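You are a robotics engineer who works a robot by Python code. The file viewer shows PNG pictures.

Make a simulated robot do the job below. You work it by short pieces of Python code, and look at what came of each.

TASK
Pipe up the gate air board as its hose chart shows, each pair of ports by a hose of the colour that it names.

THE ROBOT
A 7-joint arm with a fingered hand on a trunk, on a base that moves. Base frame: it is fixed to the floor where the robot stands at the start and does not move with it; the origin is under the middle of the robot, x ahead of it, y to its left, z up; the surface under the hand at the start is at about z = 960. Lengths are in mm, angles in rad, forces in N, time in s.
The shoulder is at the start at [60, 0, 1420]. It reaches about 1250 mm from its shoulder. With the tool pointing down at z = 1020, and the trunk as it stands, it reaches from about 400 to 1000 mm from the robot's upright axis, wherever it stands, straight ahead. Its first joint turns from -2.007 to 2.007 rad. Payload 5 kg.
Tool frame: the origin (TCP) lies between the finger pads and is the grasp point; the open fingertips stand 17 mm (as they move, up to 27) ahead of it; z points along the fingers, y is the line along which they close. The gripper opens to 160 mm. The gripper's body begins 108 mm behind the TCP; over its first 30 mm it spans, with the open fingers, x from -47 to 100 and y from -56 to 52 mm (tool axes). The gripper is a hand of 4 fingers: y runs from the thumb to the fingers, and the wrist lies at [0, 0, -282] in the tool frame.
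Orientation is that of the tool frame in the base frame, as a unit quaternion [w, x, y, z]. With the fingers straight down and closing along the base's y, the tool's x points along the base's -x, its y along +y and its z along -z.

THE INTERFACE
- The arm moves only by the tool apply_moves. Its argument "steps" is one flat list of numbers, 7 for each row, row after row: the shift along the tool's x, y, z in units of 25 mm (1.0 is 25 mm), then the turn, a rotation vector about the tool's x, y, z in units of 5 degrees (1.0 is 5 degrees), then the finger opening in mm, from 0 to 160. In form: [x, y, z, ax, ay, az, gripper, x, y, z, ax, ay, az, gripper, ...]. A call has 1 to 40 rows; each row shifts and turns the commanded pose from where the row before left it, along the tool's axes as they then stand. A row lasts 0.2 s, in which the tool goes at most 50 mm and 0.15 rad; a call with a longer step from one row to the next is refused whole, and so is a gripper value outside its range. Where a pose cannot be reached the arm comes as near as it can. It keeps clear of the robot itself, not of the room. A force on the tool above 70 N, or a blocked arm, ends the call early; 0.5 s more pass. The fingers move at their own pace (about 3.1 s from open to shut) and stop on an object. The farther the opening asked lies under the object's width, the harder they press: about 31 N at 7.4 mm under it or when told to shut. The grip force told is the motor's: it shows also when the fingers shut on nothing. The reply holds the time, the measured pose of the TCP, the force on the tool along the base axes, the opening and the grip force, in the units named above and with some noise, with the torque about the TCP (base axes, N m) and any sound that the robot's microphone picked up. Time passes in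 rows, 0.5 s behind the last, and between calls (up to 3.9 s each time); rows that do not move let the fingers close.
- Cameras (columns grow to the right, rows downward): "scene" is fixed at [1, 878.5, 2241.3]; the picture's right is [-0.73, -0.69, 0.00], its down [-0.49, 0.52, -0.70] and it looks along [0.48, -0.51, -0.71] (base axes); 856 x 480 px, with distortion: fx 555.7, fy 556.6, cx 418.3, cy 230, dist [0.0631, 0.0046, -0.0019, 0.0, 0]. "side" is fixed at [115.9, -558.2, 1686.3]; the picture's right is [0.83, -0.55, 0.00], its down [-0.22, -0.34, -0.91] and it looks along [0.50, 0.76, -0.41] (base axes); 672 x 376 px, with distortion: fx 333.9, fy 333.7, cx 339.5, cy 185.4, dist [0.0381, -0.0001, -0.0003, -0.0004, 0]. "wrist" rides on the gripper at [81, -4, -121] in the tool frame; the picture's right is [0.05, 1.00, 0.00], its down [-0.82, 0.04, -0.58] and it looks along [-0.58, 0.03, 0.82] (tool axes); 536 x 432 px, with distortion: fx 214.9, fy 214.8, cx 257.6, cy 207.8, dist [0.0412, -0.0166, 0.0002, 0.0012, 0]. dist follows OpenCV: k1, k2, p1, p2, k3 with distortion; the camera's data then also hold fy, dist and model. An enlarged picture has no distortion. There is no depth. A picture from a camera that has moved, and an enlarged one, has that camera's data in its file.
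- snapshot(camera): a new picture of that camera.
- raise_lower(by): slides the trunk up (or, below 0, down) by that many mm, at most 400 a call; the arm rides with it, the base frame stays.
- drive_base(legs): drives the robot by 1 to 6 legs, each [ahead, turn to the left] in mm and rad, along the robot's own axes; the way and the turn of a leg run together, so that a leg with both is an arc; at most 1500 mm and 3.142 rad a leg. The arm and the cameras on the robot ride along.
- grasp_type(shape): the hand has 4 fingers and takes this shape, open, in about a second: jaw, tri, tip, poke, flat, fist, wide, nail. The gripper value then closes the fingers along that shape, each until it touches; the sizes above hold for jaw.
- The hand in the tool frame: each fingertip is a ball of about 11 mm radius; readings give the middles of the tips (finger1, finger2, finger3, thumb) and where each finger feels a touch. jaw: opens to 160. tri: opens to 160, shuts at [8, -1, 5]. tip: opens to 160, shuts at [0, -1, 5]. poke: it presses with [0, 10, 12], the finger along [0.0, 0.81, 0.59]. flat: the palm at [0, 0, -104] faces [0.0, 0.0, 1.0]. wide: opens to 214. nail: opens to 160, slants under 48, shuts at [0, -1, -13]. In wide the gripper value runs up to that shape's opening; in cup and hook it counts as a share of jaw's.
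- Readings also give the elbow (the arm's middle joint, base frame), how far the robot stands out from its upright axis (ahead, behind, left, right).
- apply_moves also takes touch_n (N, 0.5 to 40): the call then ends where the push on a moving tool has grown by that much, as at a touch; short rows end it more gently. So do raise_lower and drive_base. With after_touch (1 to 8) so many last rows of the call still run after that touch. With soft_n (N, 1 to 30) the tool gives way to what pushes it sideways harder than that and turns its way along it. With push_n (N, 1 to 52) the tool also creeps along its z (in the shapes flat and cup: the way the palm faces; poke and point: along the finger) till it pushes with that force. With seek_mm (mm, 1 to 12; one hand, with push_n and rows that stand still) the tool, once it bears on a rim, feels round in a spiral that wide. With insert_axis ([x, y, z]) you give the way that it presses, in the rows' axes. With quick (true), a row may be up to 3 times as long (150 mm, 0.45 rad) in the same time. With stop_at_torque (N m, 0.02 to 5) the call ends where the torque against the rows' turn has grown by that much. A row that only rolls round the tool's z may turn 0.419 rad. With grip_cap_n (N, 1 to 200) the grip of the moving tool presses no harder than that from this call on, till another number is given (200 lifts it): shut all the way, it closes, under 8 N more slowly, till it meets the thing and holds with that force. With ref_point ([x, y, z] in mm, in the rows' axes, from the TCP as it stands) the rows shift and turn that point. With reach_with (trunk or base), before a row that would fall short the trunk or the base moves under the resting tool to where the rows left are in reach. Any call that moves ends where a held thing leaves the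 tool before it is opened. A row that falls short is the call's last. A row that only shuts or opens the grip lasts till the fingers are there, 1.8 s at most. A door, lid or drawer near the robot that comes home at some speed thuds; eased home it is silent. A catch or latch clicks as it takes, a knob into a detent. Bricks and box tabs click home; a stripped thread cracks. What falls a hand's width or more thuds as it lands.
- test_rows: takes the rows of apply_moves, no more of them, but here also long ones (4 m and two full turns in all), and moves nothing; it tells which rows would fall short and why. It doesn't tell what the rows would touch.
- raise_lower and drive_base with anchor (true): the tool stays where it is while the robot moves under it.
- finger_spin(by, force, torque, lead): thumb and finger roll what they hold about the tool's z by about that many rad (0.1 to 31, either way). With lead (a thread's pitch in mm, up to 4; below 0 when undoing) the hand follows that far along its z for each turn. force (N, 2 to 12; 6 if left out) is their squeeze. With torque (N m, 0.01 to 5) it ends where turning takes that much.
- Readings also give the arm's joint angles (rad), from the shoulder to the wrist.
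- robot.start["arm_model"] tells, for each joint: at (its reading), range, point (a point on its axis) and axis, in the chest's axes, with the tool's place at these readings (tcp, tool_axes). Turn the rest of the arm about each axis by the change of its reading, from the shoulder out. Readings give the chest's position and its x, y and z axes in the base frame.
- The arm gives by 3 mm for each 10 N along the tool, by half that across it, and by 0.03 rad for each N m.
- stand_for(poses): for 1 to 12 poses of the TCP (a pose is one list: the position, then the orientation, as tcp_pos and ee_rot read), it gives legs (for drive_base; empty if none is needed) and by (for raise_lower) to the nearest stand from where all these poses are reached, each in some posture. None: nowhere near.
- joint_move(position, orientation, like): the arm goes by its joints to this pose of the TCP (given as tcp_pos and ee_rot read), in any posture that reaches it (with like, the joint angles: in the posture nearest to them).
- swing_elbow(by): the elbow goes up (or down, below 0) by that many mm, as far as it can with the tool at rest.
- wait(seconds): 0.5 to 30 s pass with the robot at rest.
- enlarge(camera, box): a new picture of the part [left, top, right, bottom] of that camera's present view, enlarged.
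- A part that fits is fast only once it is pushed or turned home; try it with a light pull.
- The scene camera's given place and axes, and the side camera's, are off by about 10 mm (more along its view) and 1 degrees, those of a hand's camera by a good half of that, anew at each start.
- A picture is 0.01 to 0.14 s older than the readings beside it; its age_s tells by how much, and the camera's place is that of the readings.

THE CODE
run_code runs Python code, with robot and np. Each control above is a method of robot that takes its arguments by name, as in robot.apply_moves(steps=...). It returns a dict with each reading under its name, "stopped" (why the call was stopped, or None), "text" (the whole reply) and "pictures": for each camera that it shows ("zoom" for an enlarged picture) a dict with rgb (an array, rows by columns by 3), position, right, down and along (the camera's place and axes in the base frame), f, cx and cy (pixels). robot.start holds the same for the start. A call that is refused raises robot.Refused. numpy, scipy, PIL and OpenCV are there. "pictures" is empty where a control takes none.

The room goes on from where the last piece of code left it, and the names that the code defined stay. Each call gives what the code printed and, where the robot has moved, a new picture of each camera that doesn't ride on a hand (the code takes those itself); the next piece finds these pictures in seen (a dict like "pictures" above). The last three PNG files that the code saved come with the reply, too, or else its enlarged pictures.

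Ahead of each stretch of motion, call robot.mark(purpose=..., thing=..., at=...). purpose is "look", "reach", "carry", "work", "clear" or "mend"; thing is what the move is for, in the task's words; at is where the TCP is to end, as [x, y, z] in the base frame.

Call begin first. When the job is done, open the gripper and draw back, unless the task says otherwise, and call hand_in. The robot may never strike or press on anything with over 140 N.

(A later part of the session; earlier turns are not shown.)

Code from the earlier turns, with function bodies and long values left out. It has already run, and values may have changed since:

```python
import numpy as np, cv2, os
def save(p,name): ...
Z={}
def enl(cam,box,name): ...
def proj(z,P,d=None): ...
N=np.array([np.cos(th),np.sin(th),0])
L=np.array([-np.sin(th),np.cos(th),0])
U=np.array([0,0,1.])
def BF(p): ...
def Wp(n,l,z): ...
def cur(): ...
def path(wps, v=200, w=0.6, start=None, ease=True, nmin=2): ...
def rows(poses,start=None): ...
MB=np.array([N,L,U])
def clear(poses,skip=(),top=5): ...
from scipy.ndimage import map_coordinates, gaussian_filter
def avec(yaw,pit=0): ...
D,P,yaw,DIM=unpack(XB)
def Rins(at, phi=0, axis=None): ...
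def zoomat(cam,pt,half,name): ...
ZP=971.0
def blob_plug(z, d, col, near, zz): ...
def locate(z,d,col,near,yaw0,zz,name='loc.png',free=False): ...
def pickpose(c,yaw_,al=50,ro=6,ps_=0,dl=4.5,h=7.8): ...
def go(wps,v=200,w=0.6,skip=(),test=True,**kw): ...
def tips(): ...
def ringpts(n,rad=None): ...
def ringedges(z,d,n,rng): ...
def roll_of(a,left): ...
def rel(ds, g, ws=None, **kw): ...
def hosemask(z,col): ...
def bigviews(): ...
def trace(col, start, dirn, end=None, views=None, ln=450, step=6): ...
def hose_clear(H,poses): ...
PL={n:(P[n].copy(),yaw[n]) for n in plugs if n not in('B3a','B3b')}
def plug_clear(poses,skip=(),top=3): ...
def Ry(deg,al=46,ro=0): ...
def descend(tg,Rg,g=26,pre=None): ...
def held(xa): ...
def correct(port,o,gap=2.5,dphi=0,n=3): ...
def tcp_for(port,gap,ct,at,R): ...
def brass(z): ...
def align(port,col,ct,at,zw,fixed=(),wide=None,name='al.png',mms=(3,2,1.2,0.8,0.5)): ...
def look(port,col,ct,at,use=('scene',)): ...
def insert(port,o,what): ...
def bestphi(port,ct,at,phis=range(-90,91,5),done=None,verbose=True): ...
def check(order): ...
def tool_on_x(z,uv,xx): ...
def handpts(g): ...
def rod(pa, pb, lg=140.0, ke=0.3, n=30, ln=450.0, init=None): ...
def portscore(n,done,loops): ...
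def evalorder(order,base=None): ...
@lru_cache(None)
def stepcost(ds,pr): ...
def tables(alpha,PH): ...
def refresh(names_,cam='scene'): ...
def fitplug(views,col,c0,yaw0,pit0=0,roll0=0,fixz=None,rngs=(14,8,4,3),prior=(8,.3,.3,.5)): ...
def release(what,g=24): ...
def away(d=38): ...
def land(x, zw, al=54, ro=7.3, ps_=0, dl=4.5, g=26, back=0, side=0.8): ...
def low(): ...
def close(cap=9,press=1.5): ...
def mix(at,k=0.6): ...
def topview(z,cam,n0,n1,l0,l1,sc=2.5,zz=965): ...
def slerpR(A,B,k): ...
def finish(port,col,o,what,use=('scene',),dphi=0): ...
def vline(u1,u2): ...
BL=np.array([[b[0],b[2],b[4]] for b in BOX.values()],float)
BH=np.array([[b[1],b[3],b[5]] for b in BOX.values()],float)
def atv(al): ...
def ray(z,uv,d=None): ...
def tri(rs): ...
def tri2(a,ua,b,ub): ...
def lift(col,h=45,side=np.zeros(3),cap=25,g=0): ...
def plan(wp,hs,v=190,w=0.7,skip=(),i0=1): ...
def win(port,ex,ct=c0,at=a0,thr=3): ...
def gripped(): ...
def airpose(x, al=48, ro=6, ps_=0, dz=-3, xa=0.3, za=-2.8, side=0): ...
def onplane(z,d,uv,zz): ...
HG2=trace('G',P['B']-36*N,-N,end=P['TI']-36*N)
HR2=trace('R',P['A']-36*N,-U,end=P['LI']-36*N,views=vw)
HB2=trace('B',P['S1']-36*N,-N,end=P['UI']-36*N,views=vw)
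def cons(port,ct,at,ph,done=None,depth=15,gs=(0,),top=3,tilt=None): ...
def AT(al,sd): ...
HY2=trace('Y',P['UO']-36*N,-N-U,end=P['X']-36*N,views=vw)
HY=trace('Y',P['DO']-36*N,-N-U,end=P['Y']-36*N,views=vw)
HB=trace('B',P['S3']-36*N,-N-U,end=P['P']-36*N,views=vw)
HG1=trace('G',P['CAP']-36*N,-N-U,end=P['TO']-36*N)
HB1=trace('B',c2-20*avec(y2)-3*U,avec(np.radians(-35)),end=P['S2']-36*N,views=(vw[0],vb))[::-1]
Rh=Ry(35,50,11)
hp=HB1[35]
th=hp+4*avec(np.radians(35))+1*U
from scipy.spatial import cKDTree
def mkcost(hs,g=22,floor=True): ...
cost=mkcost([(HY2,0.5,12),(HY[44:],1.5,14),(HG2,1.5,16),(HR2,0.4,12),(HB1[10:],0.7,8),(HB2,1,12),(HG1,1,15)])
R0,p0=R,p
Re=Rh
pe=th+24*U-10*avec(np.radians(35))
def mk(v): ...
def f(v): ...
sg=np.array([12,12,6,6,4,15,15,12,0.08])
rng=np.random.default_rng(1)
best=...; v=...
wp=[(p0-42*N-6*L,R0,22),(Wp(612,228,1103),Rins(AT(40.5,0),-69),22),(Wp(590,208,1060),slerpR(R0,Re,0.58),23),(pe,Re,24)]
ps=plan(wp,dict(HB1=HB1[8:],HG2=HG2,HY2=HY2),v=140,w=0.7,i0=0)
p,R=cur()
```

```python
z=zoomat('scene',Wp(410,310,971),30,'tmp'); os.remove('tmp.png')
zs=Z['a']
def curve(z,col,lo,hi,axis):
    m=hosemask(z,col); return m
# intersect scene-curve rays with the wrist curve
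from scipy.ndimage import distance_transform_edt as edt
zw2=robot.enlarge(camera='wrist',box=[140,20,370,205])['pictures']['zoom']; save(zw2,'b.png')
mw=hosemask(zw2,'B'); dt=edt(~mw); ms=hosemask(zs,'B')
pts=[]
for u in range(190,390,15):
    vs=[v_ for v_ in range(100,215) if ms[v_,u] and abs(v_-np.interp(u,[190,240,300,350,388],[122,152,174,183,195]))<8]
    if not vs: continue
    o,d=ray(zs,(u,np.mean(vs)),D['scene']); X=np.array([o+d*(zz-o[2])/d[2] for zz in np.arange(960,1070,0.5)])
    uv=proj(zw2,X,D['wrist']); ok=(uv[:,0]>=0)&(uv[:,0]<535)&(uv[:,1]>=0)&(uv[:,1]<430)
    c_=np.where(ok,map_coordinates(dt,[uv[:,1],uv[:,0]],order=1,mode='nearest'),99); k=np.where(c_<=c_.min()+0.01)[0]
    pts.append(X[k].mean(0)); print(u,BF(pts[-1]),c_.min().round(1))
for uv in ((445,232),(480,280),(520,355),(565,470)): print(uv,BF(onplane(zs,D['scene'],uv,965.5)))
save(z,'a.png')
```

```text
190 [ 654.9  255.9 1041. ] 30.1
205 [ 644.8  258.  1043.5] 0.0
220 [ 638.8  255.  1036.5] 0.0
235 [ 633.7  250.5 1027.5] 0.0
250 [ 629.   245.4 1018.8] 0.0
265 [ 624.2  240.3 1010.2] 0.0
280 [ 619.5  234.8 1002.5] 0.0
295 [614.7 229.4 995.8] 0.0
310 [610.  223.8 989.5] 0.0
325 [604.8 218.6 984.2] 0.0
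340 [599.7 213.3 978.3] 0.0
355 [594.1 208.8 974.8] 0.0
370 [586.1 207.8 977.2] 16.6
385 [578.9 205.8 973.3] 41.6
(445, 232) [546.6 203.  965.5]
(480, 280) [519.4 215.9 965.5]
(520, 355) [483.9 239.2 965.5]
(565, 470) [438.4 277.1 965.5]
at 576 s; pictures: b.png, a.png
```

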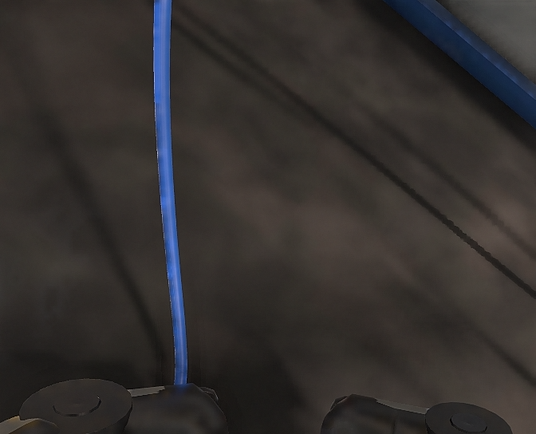

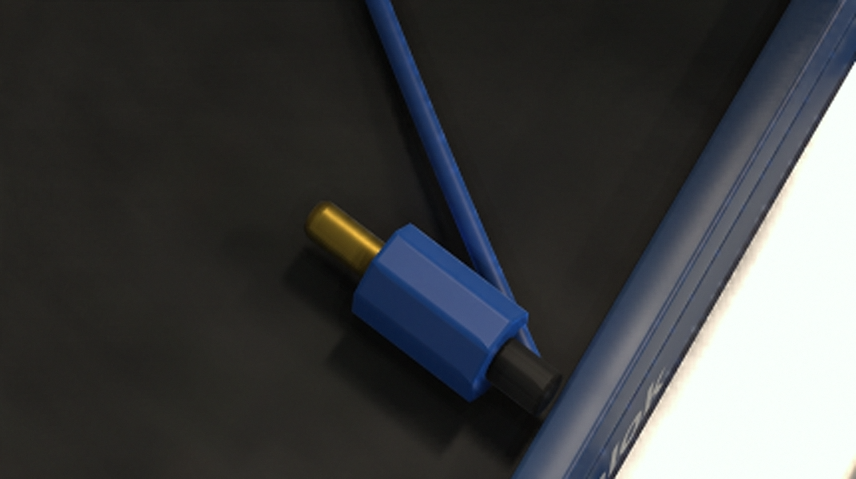

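```python
p,R=cur()
Rh=Ry(27,51,8)
wp=[(Wp(592,203,996),slerpR(R,Rh,0.6),24),(Wp(591,206,972),Rh,24)]
go(wp,v=70,w=0.4); tips()
zw=enl('wrist',[150,100,370,277],'zw')
```

```text
[((3.8, 5), ('th', 'tray')), ((3.9, 5), ('nail', 'tray')), ((5.7, 5), ('f3', 'tray'))]
t 577.8 stop None tcpBF [592.6 208.4 969.3] F [-0.2 -0.2 -0.9] w 24.1 gf 0.1 q [-0.08  1.63  0.38  2.02 -0.11 -1.28  0.81]
   fingertips: [[30.4, 124.8, -15.0], [0.6, 22.7, -12.5], [-30.5, 124.3, -14.8], [0.0, -25.3, -14.9]]
   joints allow a turn about the tool's z of: [1.222, -3.142]
   err [ 1.6  2.4 -2.7] [-0.32 -0.02 -0.27]
tips [[652.8, 105.8, 1019.9], [593.8, 185.2, 980.8], [621.4, 82.9, 973.0], [570.4, 226.8, 975.0]]
at 578 s; pictures: scene, side, zw.png
```

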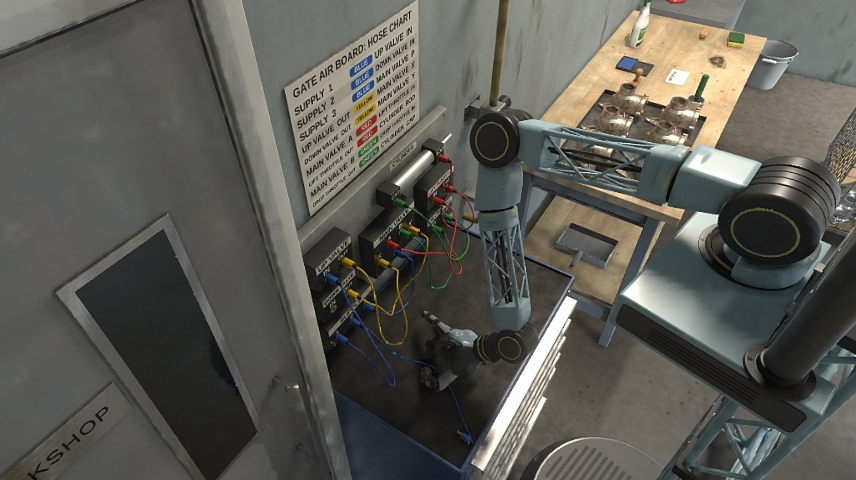

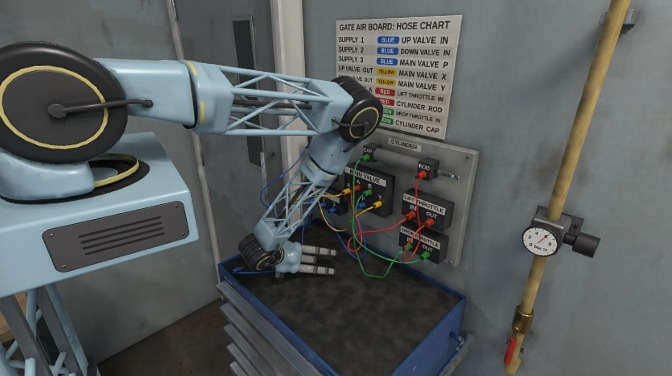

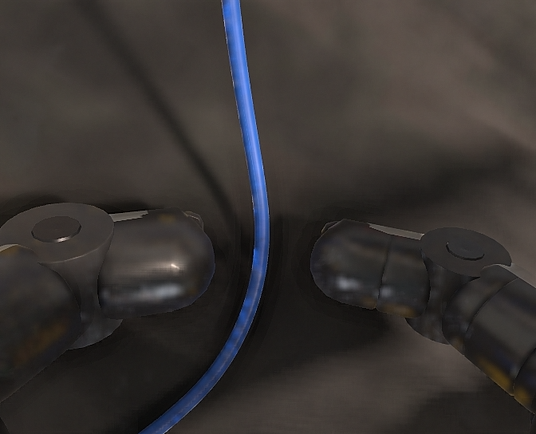

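```python
print(cur())
```

```text
(array([540.3, 320.4, 969.3]), array([[ 0.42887717,  0.60986778,  0.66642754],
       [ 0.47706906, -0.7793622 ,  0.40620151],
       [ 0.76711765,  0.14372141, -0.6251997 ]]))
at 578 s; pictures: none, as the robot has not moved
```

```python
tips()
z1=zoomat('scene',Wp(520,200,970),130,'a')
z2=zoomat('side',Wp(520,200,970),130,'b')
zw=robot.snapshot(camera='wrist')['pictures']['wrist']; save(zw,'c.png')
print(PL)
```

```text
tips [[652.8, 105.8, 1019.9], [593.8, 185.2, 980.8], [621.4, 82.9, 973.0], [570.4, 226.8, 975.0]]
{'B1b': (array([355.41710058, 361.13727061, 971.00315567]), np.float64(-0.1828593014687872))}
at 578 s; pictures: a.png, b.png, c.png
```

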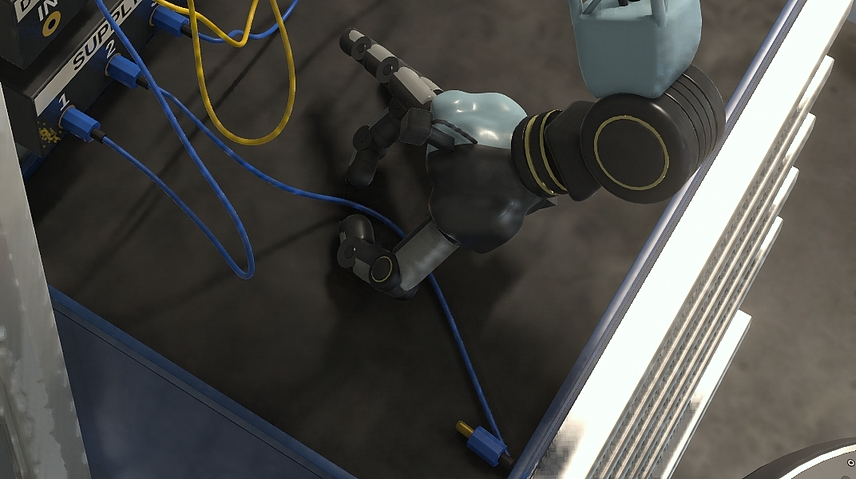

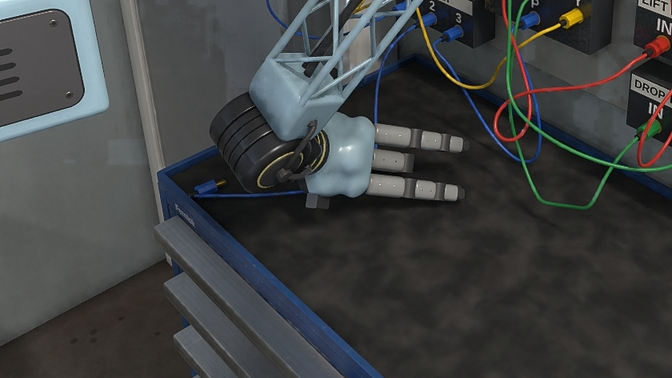

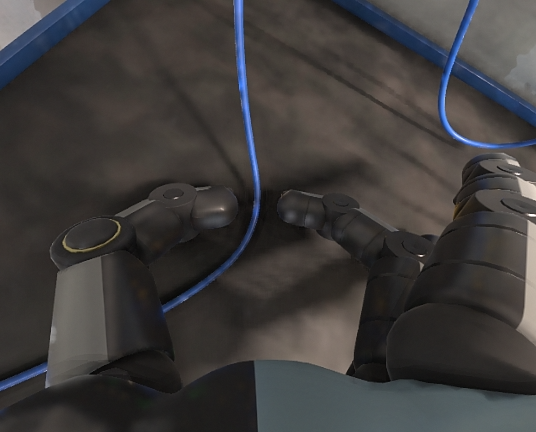

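```python
for n in ['HY','HY2','HB','HB2','HR1','HR2','HG1','HG2','HB1']:
    H=globals()[n]; print(n,len(H),[BF(x).round().astype(int).tolist() for x in H[::8]])
```

```text
HY 76 [[722, 268, 1217], [686, 252, 1194], [679, 232, 1152], [682, 211, 1109], [691, 182, 1072], [711, 145, 1065], [703, 111, 1097], [692, 80, 1132], [703, 52, 1169], [718, 18, 1199]]
HY2 76 [[722, 268, 1327], [684, 272, 1300], [672, 276, 1254], [666, 281, 1207], [652, 291, 1162], [612, 284, 1149], [609, 253, 1178], [641, 223, 1196], [675, 190, 1200], [705, 153, 1203]]
HB 76 [[722, 217, 1108], [701, 184, 1085], [712, 155, 1047], [726, 135, 1006], [731, 100, 974], [730, 57, 981], [727, 41, 1024], [726, 40, 1072], [723, 55, 1117], [722, 72, 1162]]
HB2 76 [[722, 326, 1108], [675, 334, 1109], [628, 345, 1109], [585, 361, 1118], [560, 376, 1154], [566, 376, 1199], [603, 365, 1227], [643, 349, 1248], [681, 338, 1275], [712, 329, 1310]]
HR1 76 [[736, -171, 1223], [691, -170, 1209], [662, -163, 1172], [665, -151, 1129], [704, -127, 1120], [741, -124, 1146], [750, -140, 1189], [736, -140, 1235], [727, -138, 1282], [723, -135, 1330]]
HR2 76 [[722, 102, 1233], [697, 73, 1207], [672, 36, 1190], [655, 0, 1163], [634, -28, 1131], [608, -3, 1112], [630, 14, 1136], [650, -20, 1161], [666, -61, 1179], [686, -98, 1201]]
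HG1 76 [[722, 67, 1348], [680, 45, 1340], [642, 18, 1329], [616, -6, 1299], [607, -17, 1253], [609, -36, 1211], [630, -70, 1184], [655, -106, 1165], [688, -134, 1146], [714, -162, 1117]]
HG2 76 [[722, 52, 1233], [683, 46, 1206], [664, 42, 1162], [658, 38, 1115], [658, 32, 1068], [654, 5, 1031], [649, -39, 1015], [659, -83, 1029], [682, -104, 1061], [716, -109, 1094]]
HB1 76 [[718, 272, 1109], [678, 267, 1083], [650, 251, 1048], [631, 226, 1013], [612, 194, 983], [572, 177, 968], [527, 189, 966], [487, 215, 965], [449, 245, 967], [414, 277, 969]]
at 578 s; pictures: none, as the robot has not moved
```

```python
p,R=cur()
wp=[(Wp(603,140,970),Ry(20,51,8),22),(Wp(560,60,970),Ry(10,51,8),22)]
ps=plan(wp,dict(HB=HB,HG2=HG2,HY=HY,HB2=HB2),v=90,w=0.5)
print(len(ps))
for i in (0,len(ps)//2,-1):
    p_,R_,g=ps[i]
    lows={}
    for nm,c,rr in handpts(g):
        q=p_+R_@c
        if q[2]-rr<lows.get(nm,(1e9,))[0]: lows[nm]=(round(q[2]-rr,1),BF(q).round().tolist())
    print(BF(p_),lows)
```

```text
rows 12
HB [((60, 2, 47), 'f1'), ((92, 1, 42), 'f3')]
HG2 [((4, 5, 42), 'f1'), ((50, 4, 45), 'f3')]
HY [((79, 0, 44), 'f1'), ((108, 0, 35), 'f2')]
HB2 [((147, 0, 17), 'cam'), ((157, 0, 24), 'palm')]
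[((78.3, 0), ('th', 'B1b')), ((89.0, 0), ('palm', 'B1b')), ((137.7, 0), ('wr', 'B1b'))]
[((1.2, 0), ('th', 'tray')), ((1.4, 0), ('nail', 'tray')), ((3.6, 6), ('f3', 'tray'))]
every row is in reach
12
[594.6 203.2 969.4] {'f2': (np.float64(969.8), [596.0, 182.0, 979.0]), 'th': (np.float64(961.0), [559.0, 244.0, 973.0]), 'nail': (np.float64(961.2), [582.0, 215.0, 962.0]), 'f1': (np.float64(1009.7), [654.0, 100.0, 1020.0]), 'f3': (np.float64(963.7), [623.0, 77.0, 974.0]), 'palm': (np.float64(995.9), [471.0, 196.0, 1011.0]), 'cam': (np.float64(1090.5), [518.0, 191.0, 1098.0]), 'wr': (np.float64(1046.9), [462.0, 156.0, 1082.0])}
[595.6 114.  970. ] {'f2': (np.float64(970.1), [593.0, 94.0, 980.0]), 'th': (np.float64(962.0), [568.0, 159.0, 974.0]), 'nail': (np.float64(962.1), [585.0, 127.0, 963.0]), 'f1': (np.float64(1009.8), [637.0, 2.0, 1020.0]), 'f3': (np.float64(963.6), [603.0, -15.0, 974.0]), 'palm': (np.float64(996.4), [472.0, 127.0, 1011.0]), 'cam': (np.float64(1091.0), [518.0, 114.0, 1099.0]), 'wr': (np.float64(1047.1), [457.0, 88.0, 1082.0])}
[560.  60. 970.] {'f2': (np.float64(970.1), [555.0, 40.0, 980.0]), 'th': (np.float64(961.9), [538.0, 108.0, 974.0]), 'nail': (np.float64(962.1), [551.0, 74.0, 963.0]), 'f1': (np.float64(1009.8), [588.0, -56.0, 1020.0]), 'f3': (np.float64(963.7), [552.0, -69.0, 974.0]), 'palm': (np.float64(996.4), [439.0, 88.0, 1011.0]), 'cam': (np.float64(1091.0), [483.0, 69.0, 1099.0]), 'wr': (np.float64(1047.2), [420.0, 51.0, 1082.0])}
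at 578 s; pictures: scene, side
```

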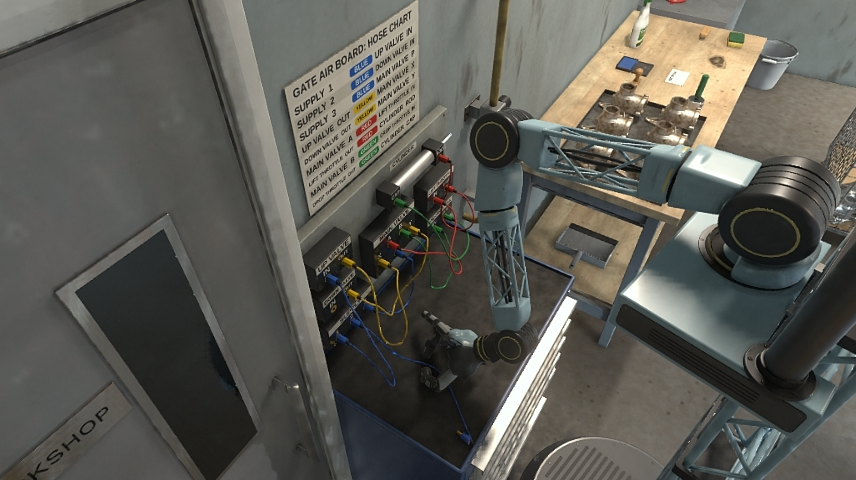

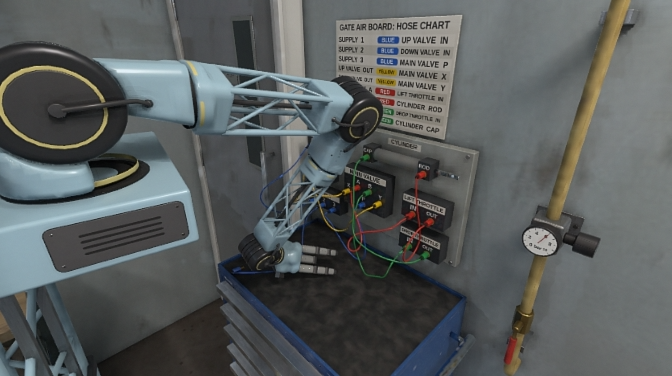

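```python
wp=[(Wp(594,140,970.2),Ry(18,51,8),22),(Wp(560,62,970.2),Ry(10,51,8),22)]
robot.mark(purpose='mend',thing='draw the blue hose so that its free plug comes off the rim',at=wp[-1][0].round().tolist())
r=go(wp,v=90,w=0.5); tips()
z1=zoomat('scene',Wp(520,170,970),130,'a')
zw=robot.snapshot(camera='wrist')['pictures']['wrist']; save(zw,'c.png')
```

```text
[((1.0, 0), ('th', 'tray')), ((1.3, 0), ('nail', 'tray')), ((3.7, 0), ('f3', 'tray'))]
t 580.5 stop None tcpBF [559.2  60.3 969. ] F [ 0.6  0.4 -0.5] w 22.8 gf 0.0 q [ 0.1   1.67  0.3   2.12 -0.1  -1.46  0.92]
   fingertips: [[30.4, 124.8, -15.0], [0.1, 22.0, -12.0], [-30.5, 124.3, -14.8], [0.3, -24.1, -13.9]]
   joints allow a turn about the tool's z of: [1.047, -2.793]
   err [-0.8 -1.7 -1.2] [ 0.41  0.34 -0.04]
tips [[587.4, -56.0, 1018.0], [553.7, 38.2, 979.5], [550.6, -68.2, 971.0], [544.5, 83.1, 974.8]]
at 581 s; pictures: scene, side, a.png, c.png
```

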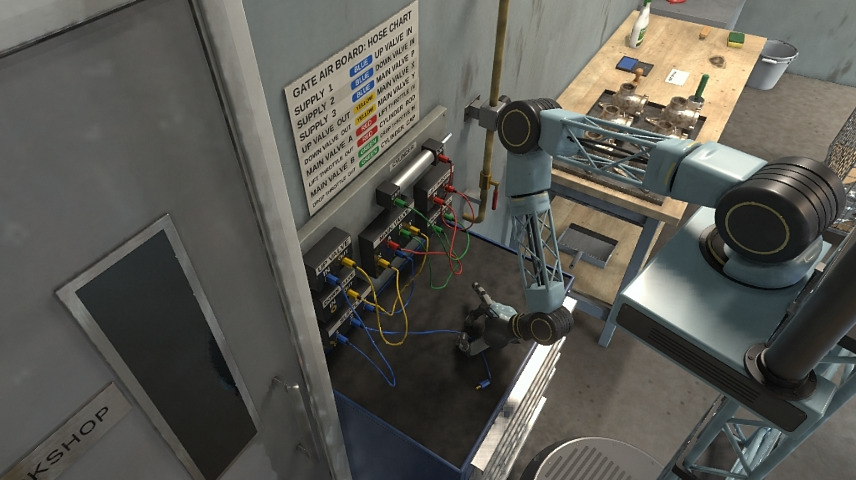

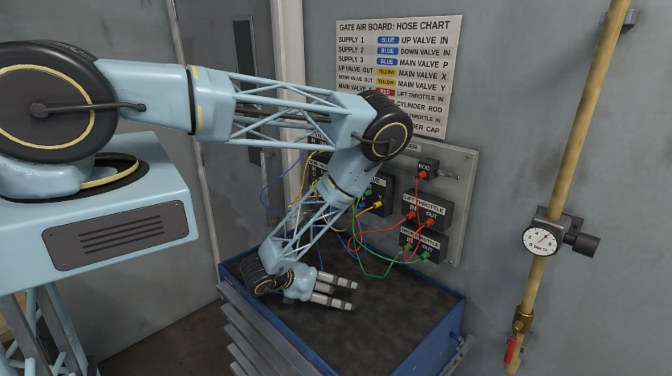

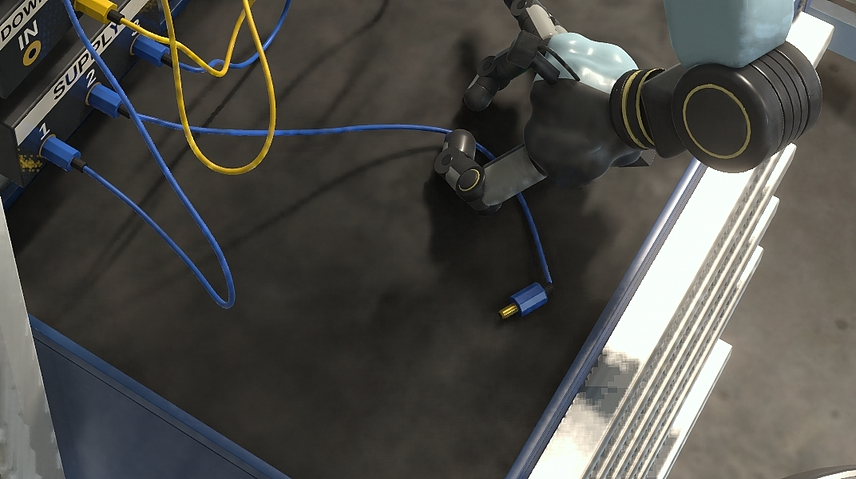

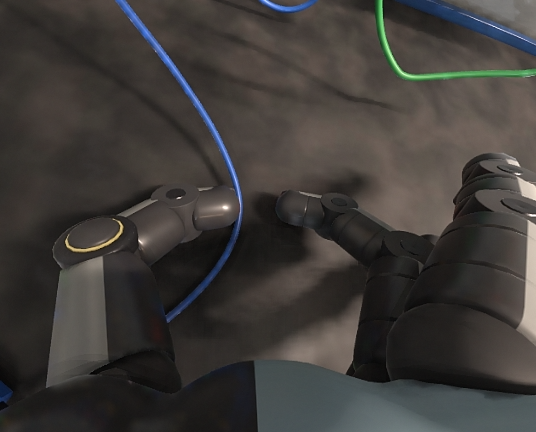

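```python
c0=onplane(z1,D['scene'],(530,299),971); t0=onplane(z1,D['scene'],(501,315),971); print(BF(c0),BF(t0))
y0=np.arctan2(*(t0-c0)[[1,0]]); print(np.degrees(y0))
for uv in [(552,288),(543,260),(532,225),(520,195),(492,157),(475,142),(440,128),(400,126),(350,129),(280,133),(200,129)]:
    print(uv,BF(onplane(z1,D['scene'],uv,966)).round())
z=zoomat('scene',c0,36,'zs')
x=locate(z,D['scene'],'B',c0,y0,ZP)
PL['B1b']=(x[:3],x[3])
```

```text
[431.7 172.6 971. ] [443.9 196.2 971. ]
74.06089294250158
(552, 288) [423. 152. 966.]
(543, 260) [440. 135. 966.]
(532, 225) [462. 112. 966.]
(520, 195) [483.  93. 966.]
(492, 157) [519.  73. 966.]
(475, 142) [538.  68. 966.]
(440, 128) [569.  72. 966.]
(400, 126) [597.  88. 966.]
(350, 129) [631. 112. 966.]
(280, 133) [677. 146. 966.]
(200, 129) [735. 179. 966.]
plug [432.6 173.6 971. ] yaw 63.9 pitch 0.2 roll 0.1 inl 103 105
at 581 s; pictures: zs.png, loc.png
```

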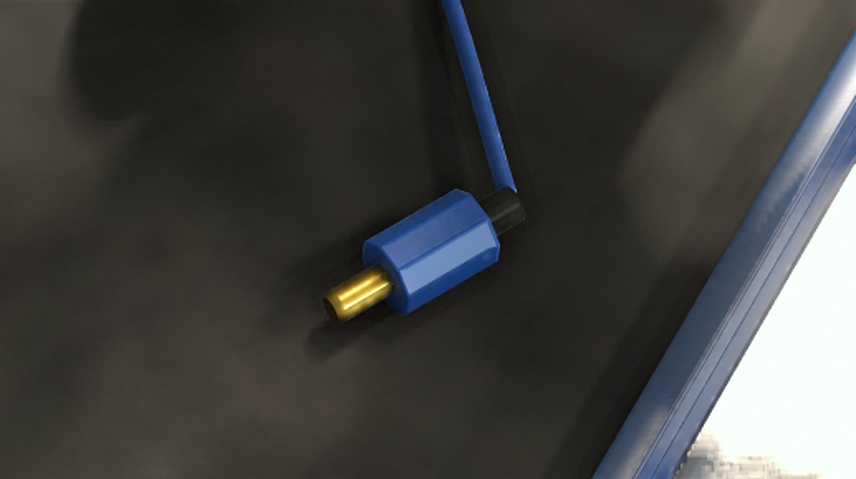

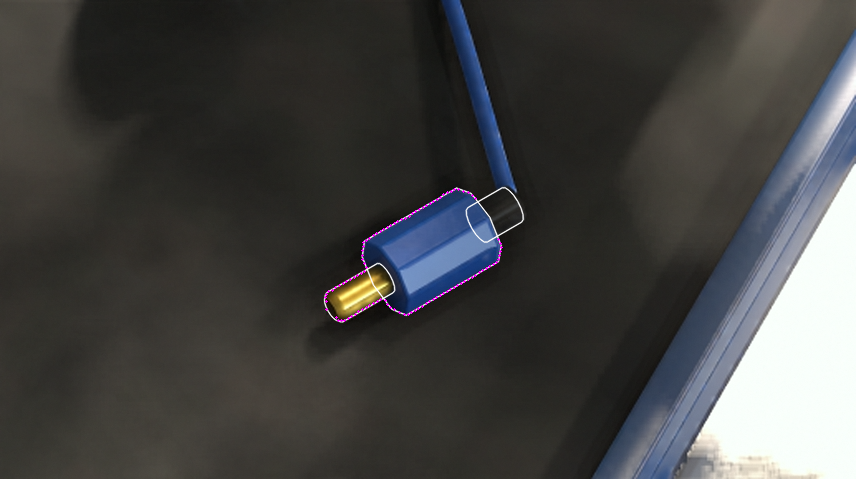

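```python
wp=[(Wp(584,33,970.5),Ry(8,51,7.5),22)]
ps=plan(wp,dict(HB=HB,HG2=HG2),v=80,w=0.5)
robot.mark(purpose='mend',thing='draw the blue hose so that its free plug comes off the rim',at=wp[-1][0].round().tolist())
r=go(wp,v=80,w=0.5); tips()
z1=zoomat('scene',Wp(520,150,970),130,'a')
zw=robot.snapshot(camera='wrist')['pictures']['wrist']; save(zw,'c.png')
```

```text
rows 5
HB [((138, 3, 44), 'nail'), ((142, 3, 44), 'f2')]
HG2 [((39, 3, 54), 'f1'), ((65, 3, 46), 'f2')]
[((72.3, 0), ('palm', 'B1b')), ((76.6, 0), ('th', 'B1b')), ((122.1, 0), ('wr', 'B1b'))]
[((1.7, 0), ('nail', 'tray')), ((1.9, 0), ('th', 'tray')), ((2.1, 0), ('f3', 'tray'))]
every row is in reach
[((1.4, 0), ('nail', 'tray')), ((1.6, 0), ('th', 'tray')), ((1.8, 0), ('f3', 'tray'))]
t 582.1 stop None tcpBF [582.9  33.8 973.1] F [ 0.6 -0.  -0.4] w 22.2 gf 0.1 q [ 0.14  1.64  0.3   2.1  -0.1  -1.41  0.94]
   fingertips: [[30.4, 124.8, -15.0], [0.1, 22.0, -12.0], [-30.5, 124.3, -14.8], [0.2, -24.0, -13.0]]
   joints allow a turn about the tool's z of: [1.222, -2.793]
   err [-1.1  0.8  2.6] [-0.    0.05  0.3 ]
tips [[607.6, -83.3, 1022.1], [576.8, 11.9, 983.5], [570.6, -94.4, 975.0], [569.4, 57.0, 978.2]]
at 582 s; pictures: scene, side, a.png, c.png
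```

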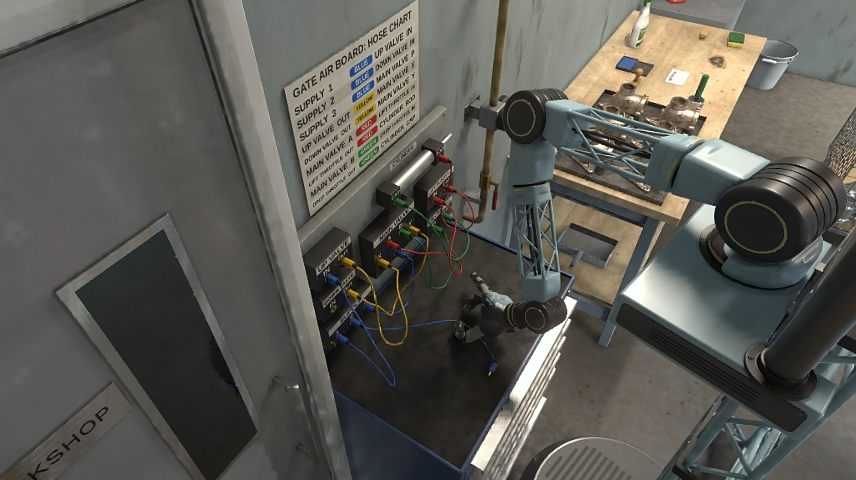

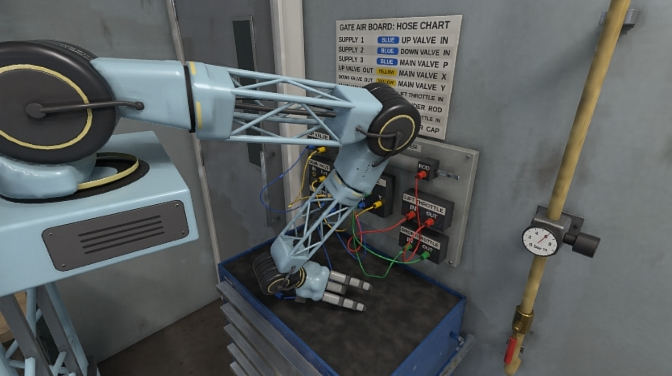

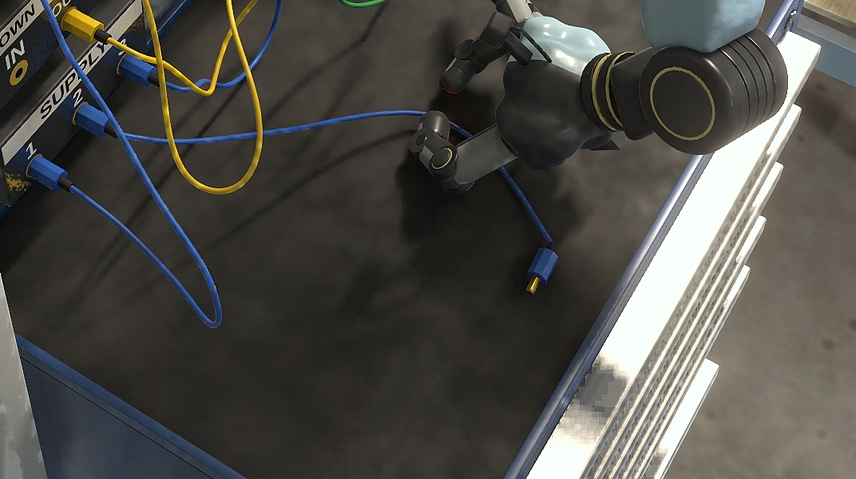

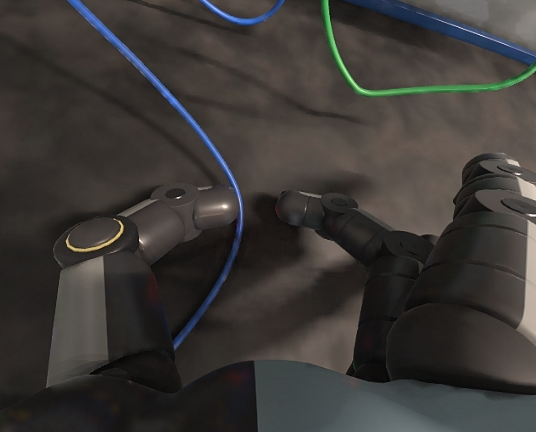

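```python
c0=onplane(z1,D['scene'],(542,265),971); t0=onplane(z1,D['scene'],(530,292),971); print(BF(c0),BF(t0))
y0=np.arctan2(*(t0-c0)[[1,0]]); print(np.degrees(y0))
z=zoomat('scene',c0,36,'zs')
x=locate(z,D['scene'],'B',c0,y0,ZP)
PL['B1b']=(x[:3],x[3])
for ps_ in (0,6,12,18):
    tg,Rg=pickpose(x[:3],x[3],al=52,ro=6.9,ps_=ps_,dl=6.5)
    print(ps_); clear([(tg,Rg,25)],top=4)
    print(robot.test_rows(steps=rows(path([(tg+60*U,Rg,25),(tg,Rg,25)])))['text'][:300])
```

```text
[436.9 121.2 971. ] [433.7 147.1 971. ]
108.11628053412272
plug [436.1 122.4 971. ] yaw 94.4 pitch -0.0 roll 0.8 inl 96 101
0
[((-9.5, 0), ('th', 'rimF')), ((-0.8, 0), ('f3', 'tray')), ((0.5, 0), ('nail', 'tray')), ((1.0, 0), ('th', 'tray'))]
every row is in reach
fingertips at the last pose, as now bent (base frame): [[521.0, 249.0, 1015.0], [430.0, 206.0, 977.0], [536.0, 214.0, 968.0], [386.0, 194.0, 971.0]]
6
[((-9.8, 0), ('th', 'rimF')), ((-0.8, 0), ('f3', 'tray')), ((0.5, 0), ('nail', 'tray')), ((1.0, 0), ('th', 'tray'))]
every row is in reach
fingertips at the last pose, as now bent (base frame): [[526.0, 237.0, 1015.0], [431.0, 204.0, 977.0], [537.0, 201.0, 968.0], [386.0, 196.0, 971.0]]
12
[((-9.8, 0), ('th', 'rimF')), ((-0.8, 0), ('f3', 'tray')), ((0.5, 0), ('nail', 'tray')), ((1.0, 0), ('th', 'tray'))]
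every row is in reach
fingertips at the last pose, as now bent (base frame): [[529.0, 224.0, 1015.0], [431.0, 202.0, 977.0], [536.0, 187.0, 968.0], [386.0, 198.0, 972.0]]
18
[((-9.8, 0), ('th', 'rimF')), ((-0.8, 0), ('f3', 'tray')), ((0.5, 0), ('nail', 'tray')), ((1.0, 0), ('th', 'tray'))]
every row is in reach
fingertips at the last pose, as now bent (base frame): [[531.0, 211.0, 1015.0], [431.0, 199.0, 977.0], [534.0, 174.0, 968.0], [386.0, 200.0, 971.0]]
at 582 s; pictures: scene, side, zs.png, loc.png
```

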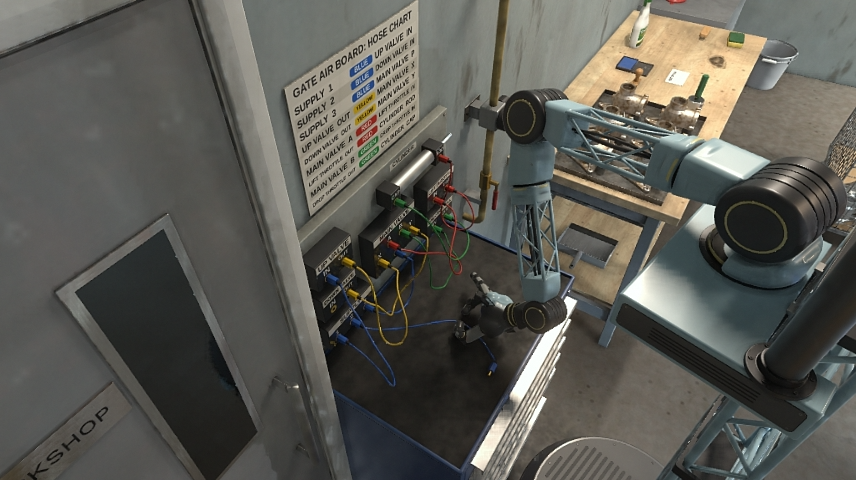

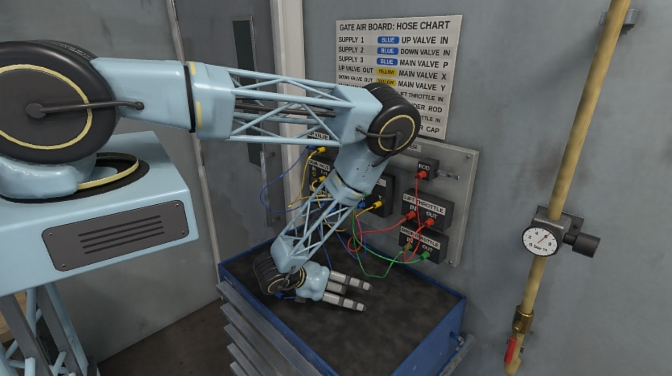

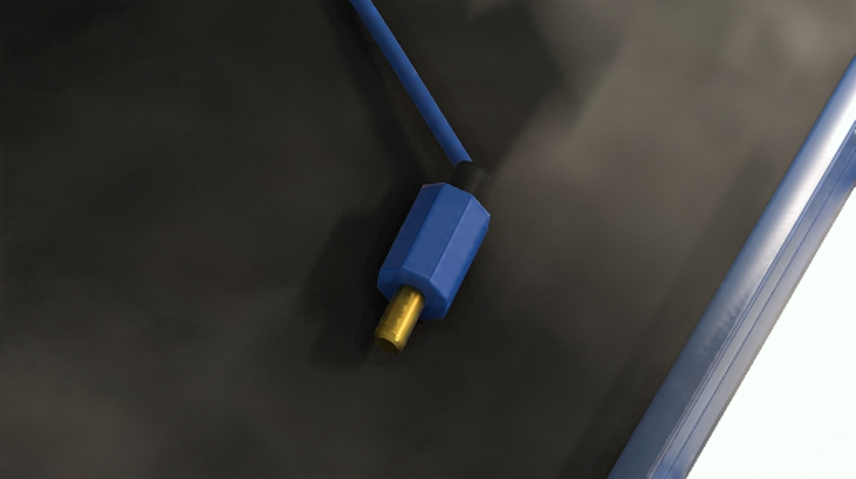

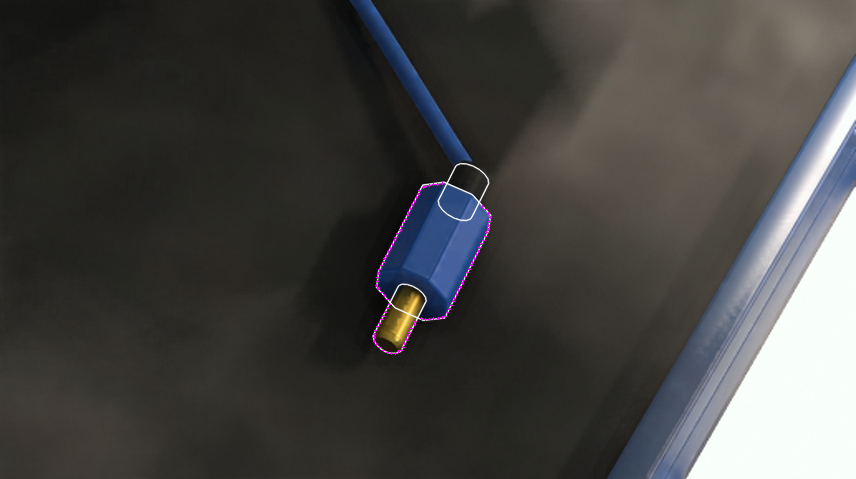

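```python
for n_,l_,yw in [(450,100,105),(452,95,120),(455,90,135),(460,85,145),(470,80,155)]:
    c=Wp(n_,l_,971); tg,Rg=pickpose(c,np.radians(yw),al=52,ro=6.9,ps_=10,dl=6.5)
    print(n_,l_,yw); clear([(tg,Rg,25)],top=4)
    t=robot.test_rows(steps=rows(path([(tg+60*U,Rg,25),(tg,Rg,25)])))['text'][:300]; print(t.split('\n')[0])
wp=[(Wp(616,36,970.5),Ry(-6,51,7.5),22)]
ps=plan(wp,dict(HB=HB,HG2=HG2,HY=HY),v=80,w=0.5)
```

```text
450 100 105
[((-1.1, 0), ('th', 'rimF')), ((-0.8, 0), ('f3', 'tray')), ((0.5, 0), ('nail', 'tray')), ((1.0, 0), ('th', 'tray'))]
every row is in reach
452 95 120
[((-0.8, 0), ('f3', 'tray')), ((0.5, 0), ('nail', 'tray')), ((1.0, 0), ('th', 'tray')), ((7.7, 0), ('th', 'rimF'))]
every row is in reach
455 90 135
[((-0.8, 0), ('f3', 'tray')), ((0.5, 0), ('nail', 'tray')), ((1.0, 0), ('th', 'tray')), ((8.3, 0), ('f2', 'tray'))]
every row is in reach
460 85 145
[((-0.8, 0), ('f3', 'tray')), ((0.5, 0), ('nail', 'tray')), ((1.0, 0), ('th', 'tray')), ((8.3, 0), ('f2', 'tray'))]
every row is in reach
470 80 155
[((-0.8, 0), ('f3', 'tray')), ((0.5, 0), ('nail', 'tray')), ((1.0, 0), ('th', 'tray')), ((8.3, 0), ('f2', 'tray'))]
every row is in reach
rows 5
HB [((105, 3, 42), 'nail'), ((109, 3, 42), 'th')]
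HG2 [((36, 3, 54), 'f1'), ((48, 3, 45), 'f2')]
HY [((99, 3, 56), 'cam'), ((126, 3, 35), 'th')]
[((47.8, 0), ('palm', 'B1b')), ((79.0, 0), ('th', 'B1b')), ((88.2, 3), ('wr', 'B1b'))]
[((2.7, 3), ('nail', 'tray')), ((2.9, 3), ('th', 'tray')), ((3.1, 3), ('f3', 'tray'))]
every row is in reach
at 582 s; pictures: scene, side
```

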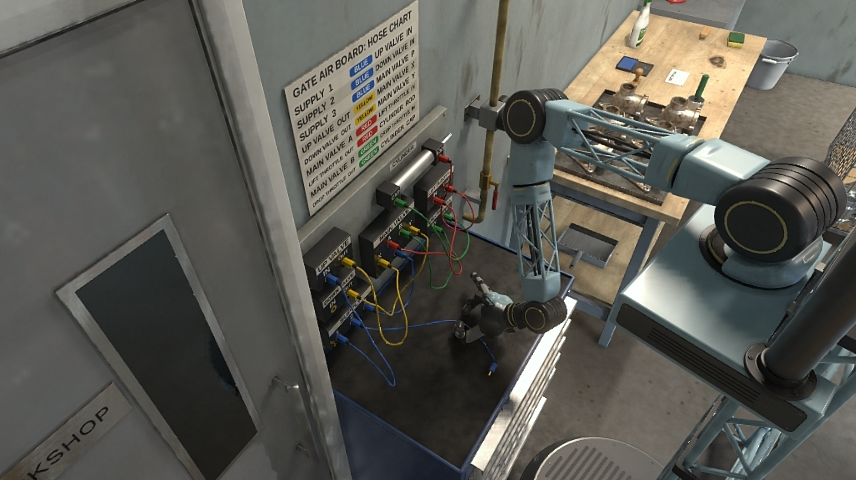

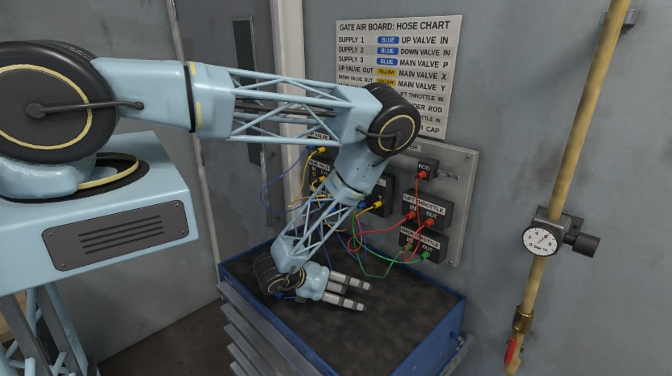

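```python
wp=[(Wp(620,6,970.5),Ry(-3,51,7.5),22)]
ps=plan(wp,dict(HB=HB,HG2=HG2,HY=HY),v=90,w=0.5)
robot.mark(purpose='mend',thing='draw the blue hose so that its free plug comes off the rim',at=wp[-1][0].round().tolist())
r=go(wp,v=90,w=0.5); tips()
z1=zoomat('scene',Wp(520,130,970),130,'a')
zw=robot.snapshot(camera='wrist')['pictures']['wrist']; save(zw,'c.png')
```

```text
rows 5
HB [((105, 3, 43), 'nail'), ((105, 3, 43), 'th')]
HG2 [((36, 1, 57), 'f1'), ((39, 3, 47), 'f2')]
HY [((105, 3, 57), 'cam'), ((136, 3, 53), 'palm')]
[((54.3, 0), ('palm', 'B1b')), ((82.9, 0), ('th', 'B1b')), ((100.9, 0), ('wr', 'B1b'))]
[((2.7, 3), ('nail', 'tray')), ((2.9, 3), ('th', 'tray')), ((3.1, 3), ('f3', 'tray'))]
every row is in reach
[((2.7, 4), ('nail', 'tray')), ((2.9, 4), ('th', 'tray')), ((3.1, 4), ('f3', 'tray'))]
t 583.5 stop None tcpBF [621.2   5.7 969.6] F [ 0.4 -0.3  0.5] w 22.6 gf 0.1 q [ 0.17  1.64  0.38  2.03  0.06 -1.4   0.95]
   fingertips: [[30.4, 124.8, -15.0], [0.1, 22.0, -12.0], [-30.5, 124.3, -14.8], [0.1, -24.0, -14.1]]
   joints allow a turn about the tool's z of: [1.047, -3.142]
   err [ 1.2 -0.3 -0.9] [-0.25 -0.21 -0.01]
tips [[622.3, -113.7, 1019.3], [610.9, -14.6, 980.1], [584.0, -117.6, 972.1], [611.6, 31.2, 975.2]]
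at 584 s; pictures: scene, side, a.png, c.png
```

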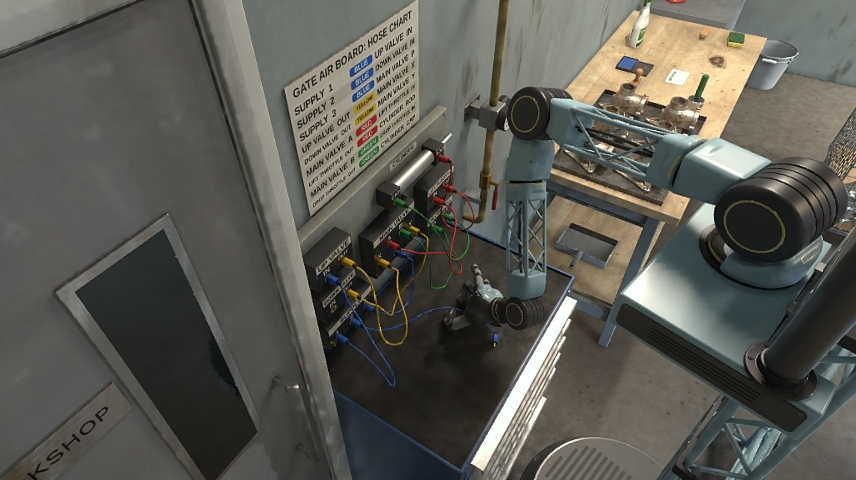

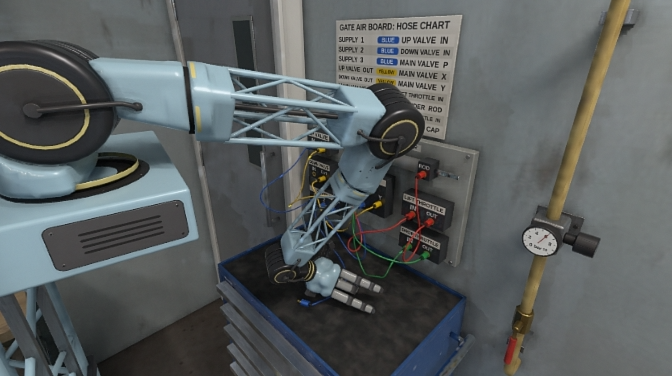

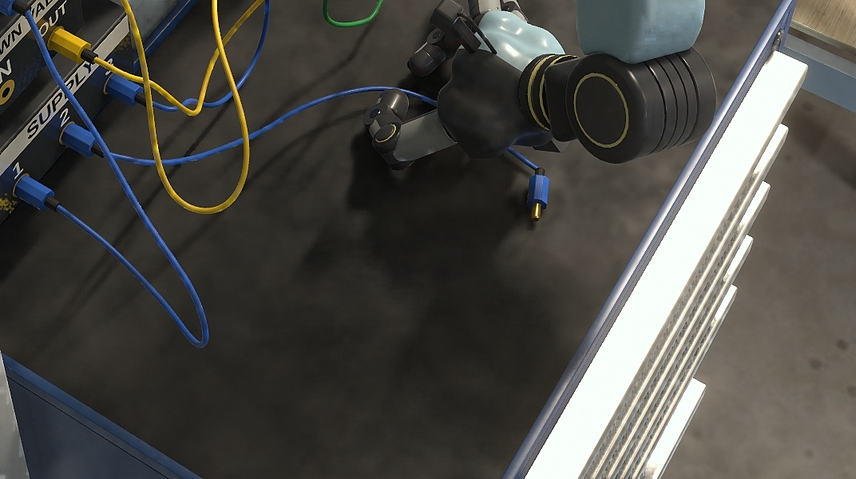

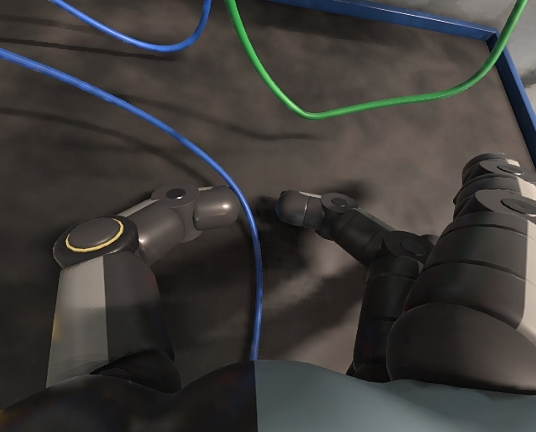

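```python
c0=onplane(z1,D['scene'],(538,190),971); t0=onplane(z1,D['scene'],(535,221),971); print(BF(c0),BF(t0))
y0=np.arctan2(*(t0-c0)[[1,0]]); print(np.degrees(y0))
z=zoomat('scene',c0,36,'zs')
x=locate(z,D['scene'],'B',c0,y0,ZP)
PL['B1b']=(x[:3],x[3])
for ps_ in (0,6,12):
    tg,Rg=pickpose(x[:3],x[3],al=52,ro=6.9,ps_=ps_,dl=6.5)
    print(ps_); clear([(tg,Rg,25)],top=4)
for uv in [(540,168),(510,151),(437,103),(410,92),(385,88)]:
    print(uv,BF(onplane(z1,D['scene'],uv,965)).round())
Hn=trace('B',P['S2']-36*N,-N-0.5*L-0.3*U,x[:3]-22*avec(x[3]))
print([BF(h).round().astype(int).tolist() for h in Hn[::4]])
```

```text
[470.9  39.7 971. ] [459.5  67.2 971. ]
123.9146406383128
plug [469.   41.6 971. ] yaw 122.3 pitch 0.0 roll -5.7 inl 14 25
0
[((-0.8, 0), ('f3', 'tray')), ((0.5, 0), ('nail', 'tray')), ((1.0, 0), ('th', 'tray')), ((8.3, 0), ('f2', 'tray'))]
6
[((-0.8, 0), ('f3', 'tray')), ((0.5, 0), ('nail', 'tray')), ((1.0, 0), ('th', 'tray')), ((8.3, 0), ('f2', 'tray'))]
12
[((-0.8, 0), ('f3', 'tray')), ((0.5, 0), ('nail', 'tray')), ((1.0, 0), ('th', 'tray')), ((8.3, 0), ('f2', 'tray'))]
(540, 168) [481.  16. 965.]
(510, 151) [510.  14. 965.]
(437, 103) [585.   4. 965.]
(410, 92) [610.   6. 965.]
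(385, 88) [630.  14. 965.]
[[722, 272, 1108], [702, 260, 1101], [683, 246, 1098], [671, 226, 1095], [662, 206, 1086], [659, 184, 1075], [652, 162, 1069], [641, 142, 1075], [625, 130, 1088], [612, 116, 1102], [600, 99, 1113], [587, 79, 1114], [572, 65, 1103], [559, 59, 1084], [546, 54, 1064], [534, 47, 1045], [521, 40, 1026], [507, 34, 1007], [495, 28, 987]]
at 584 s; pictures: zs.png, loc.png, tr.png
```

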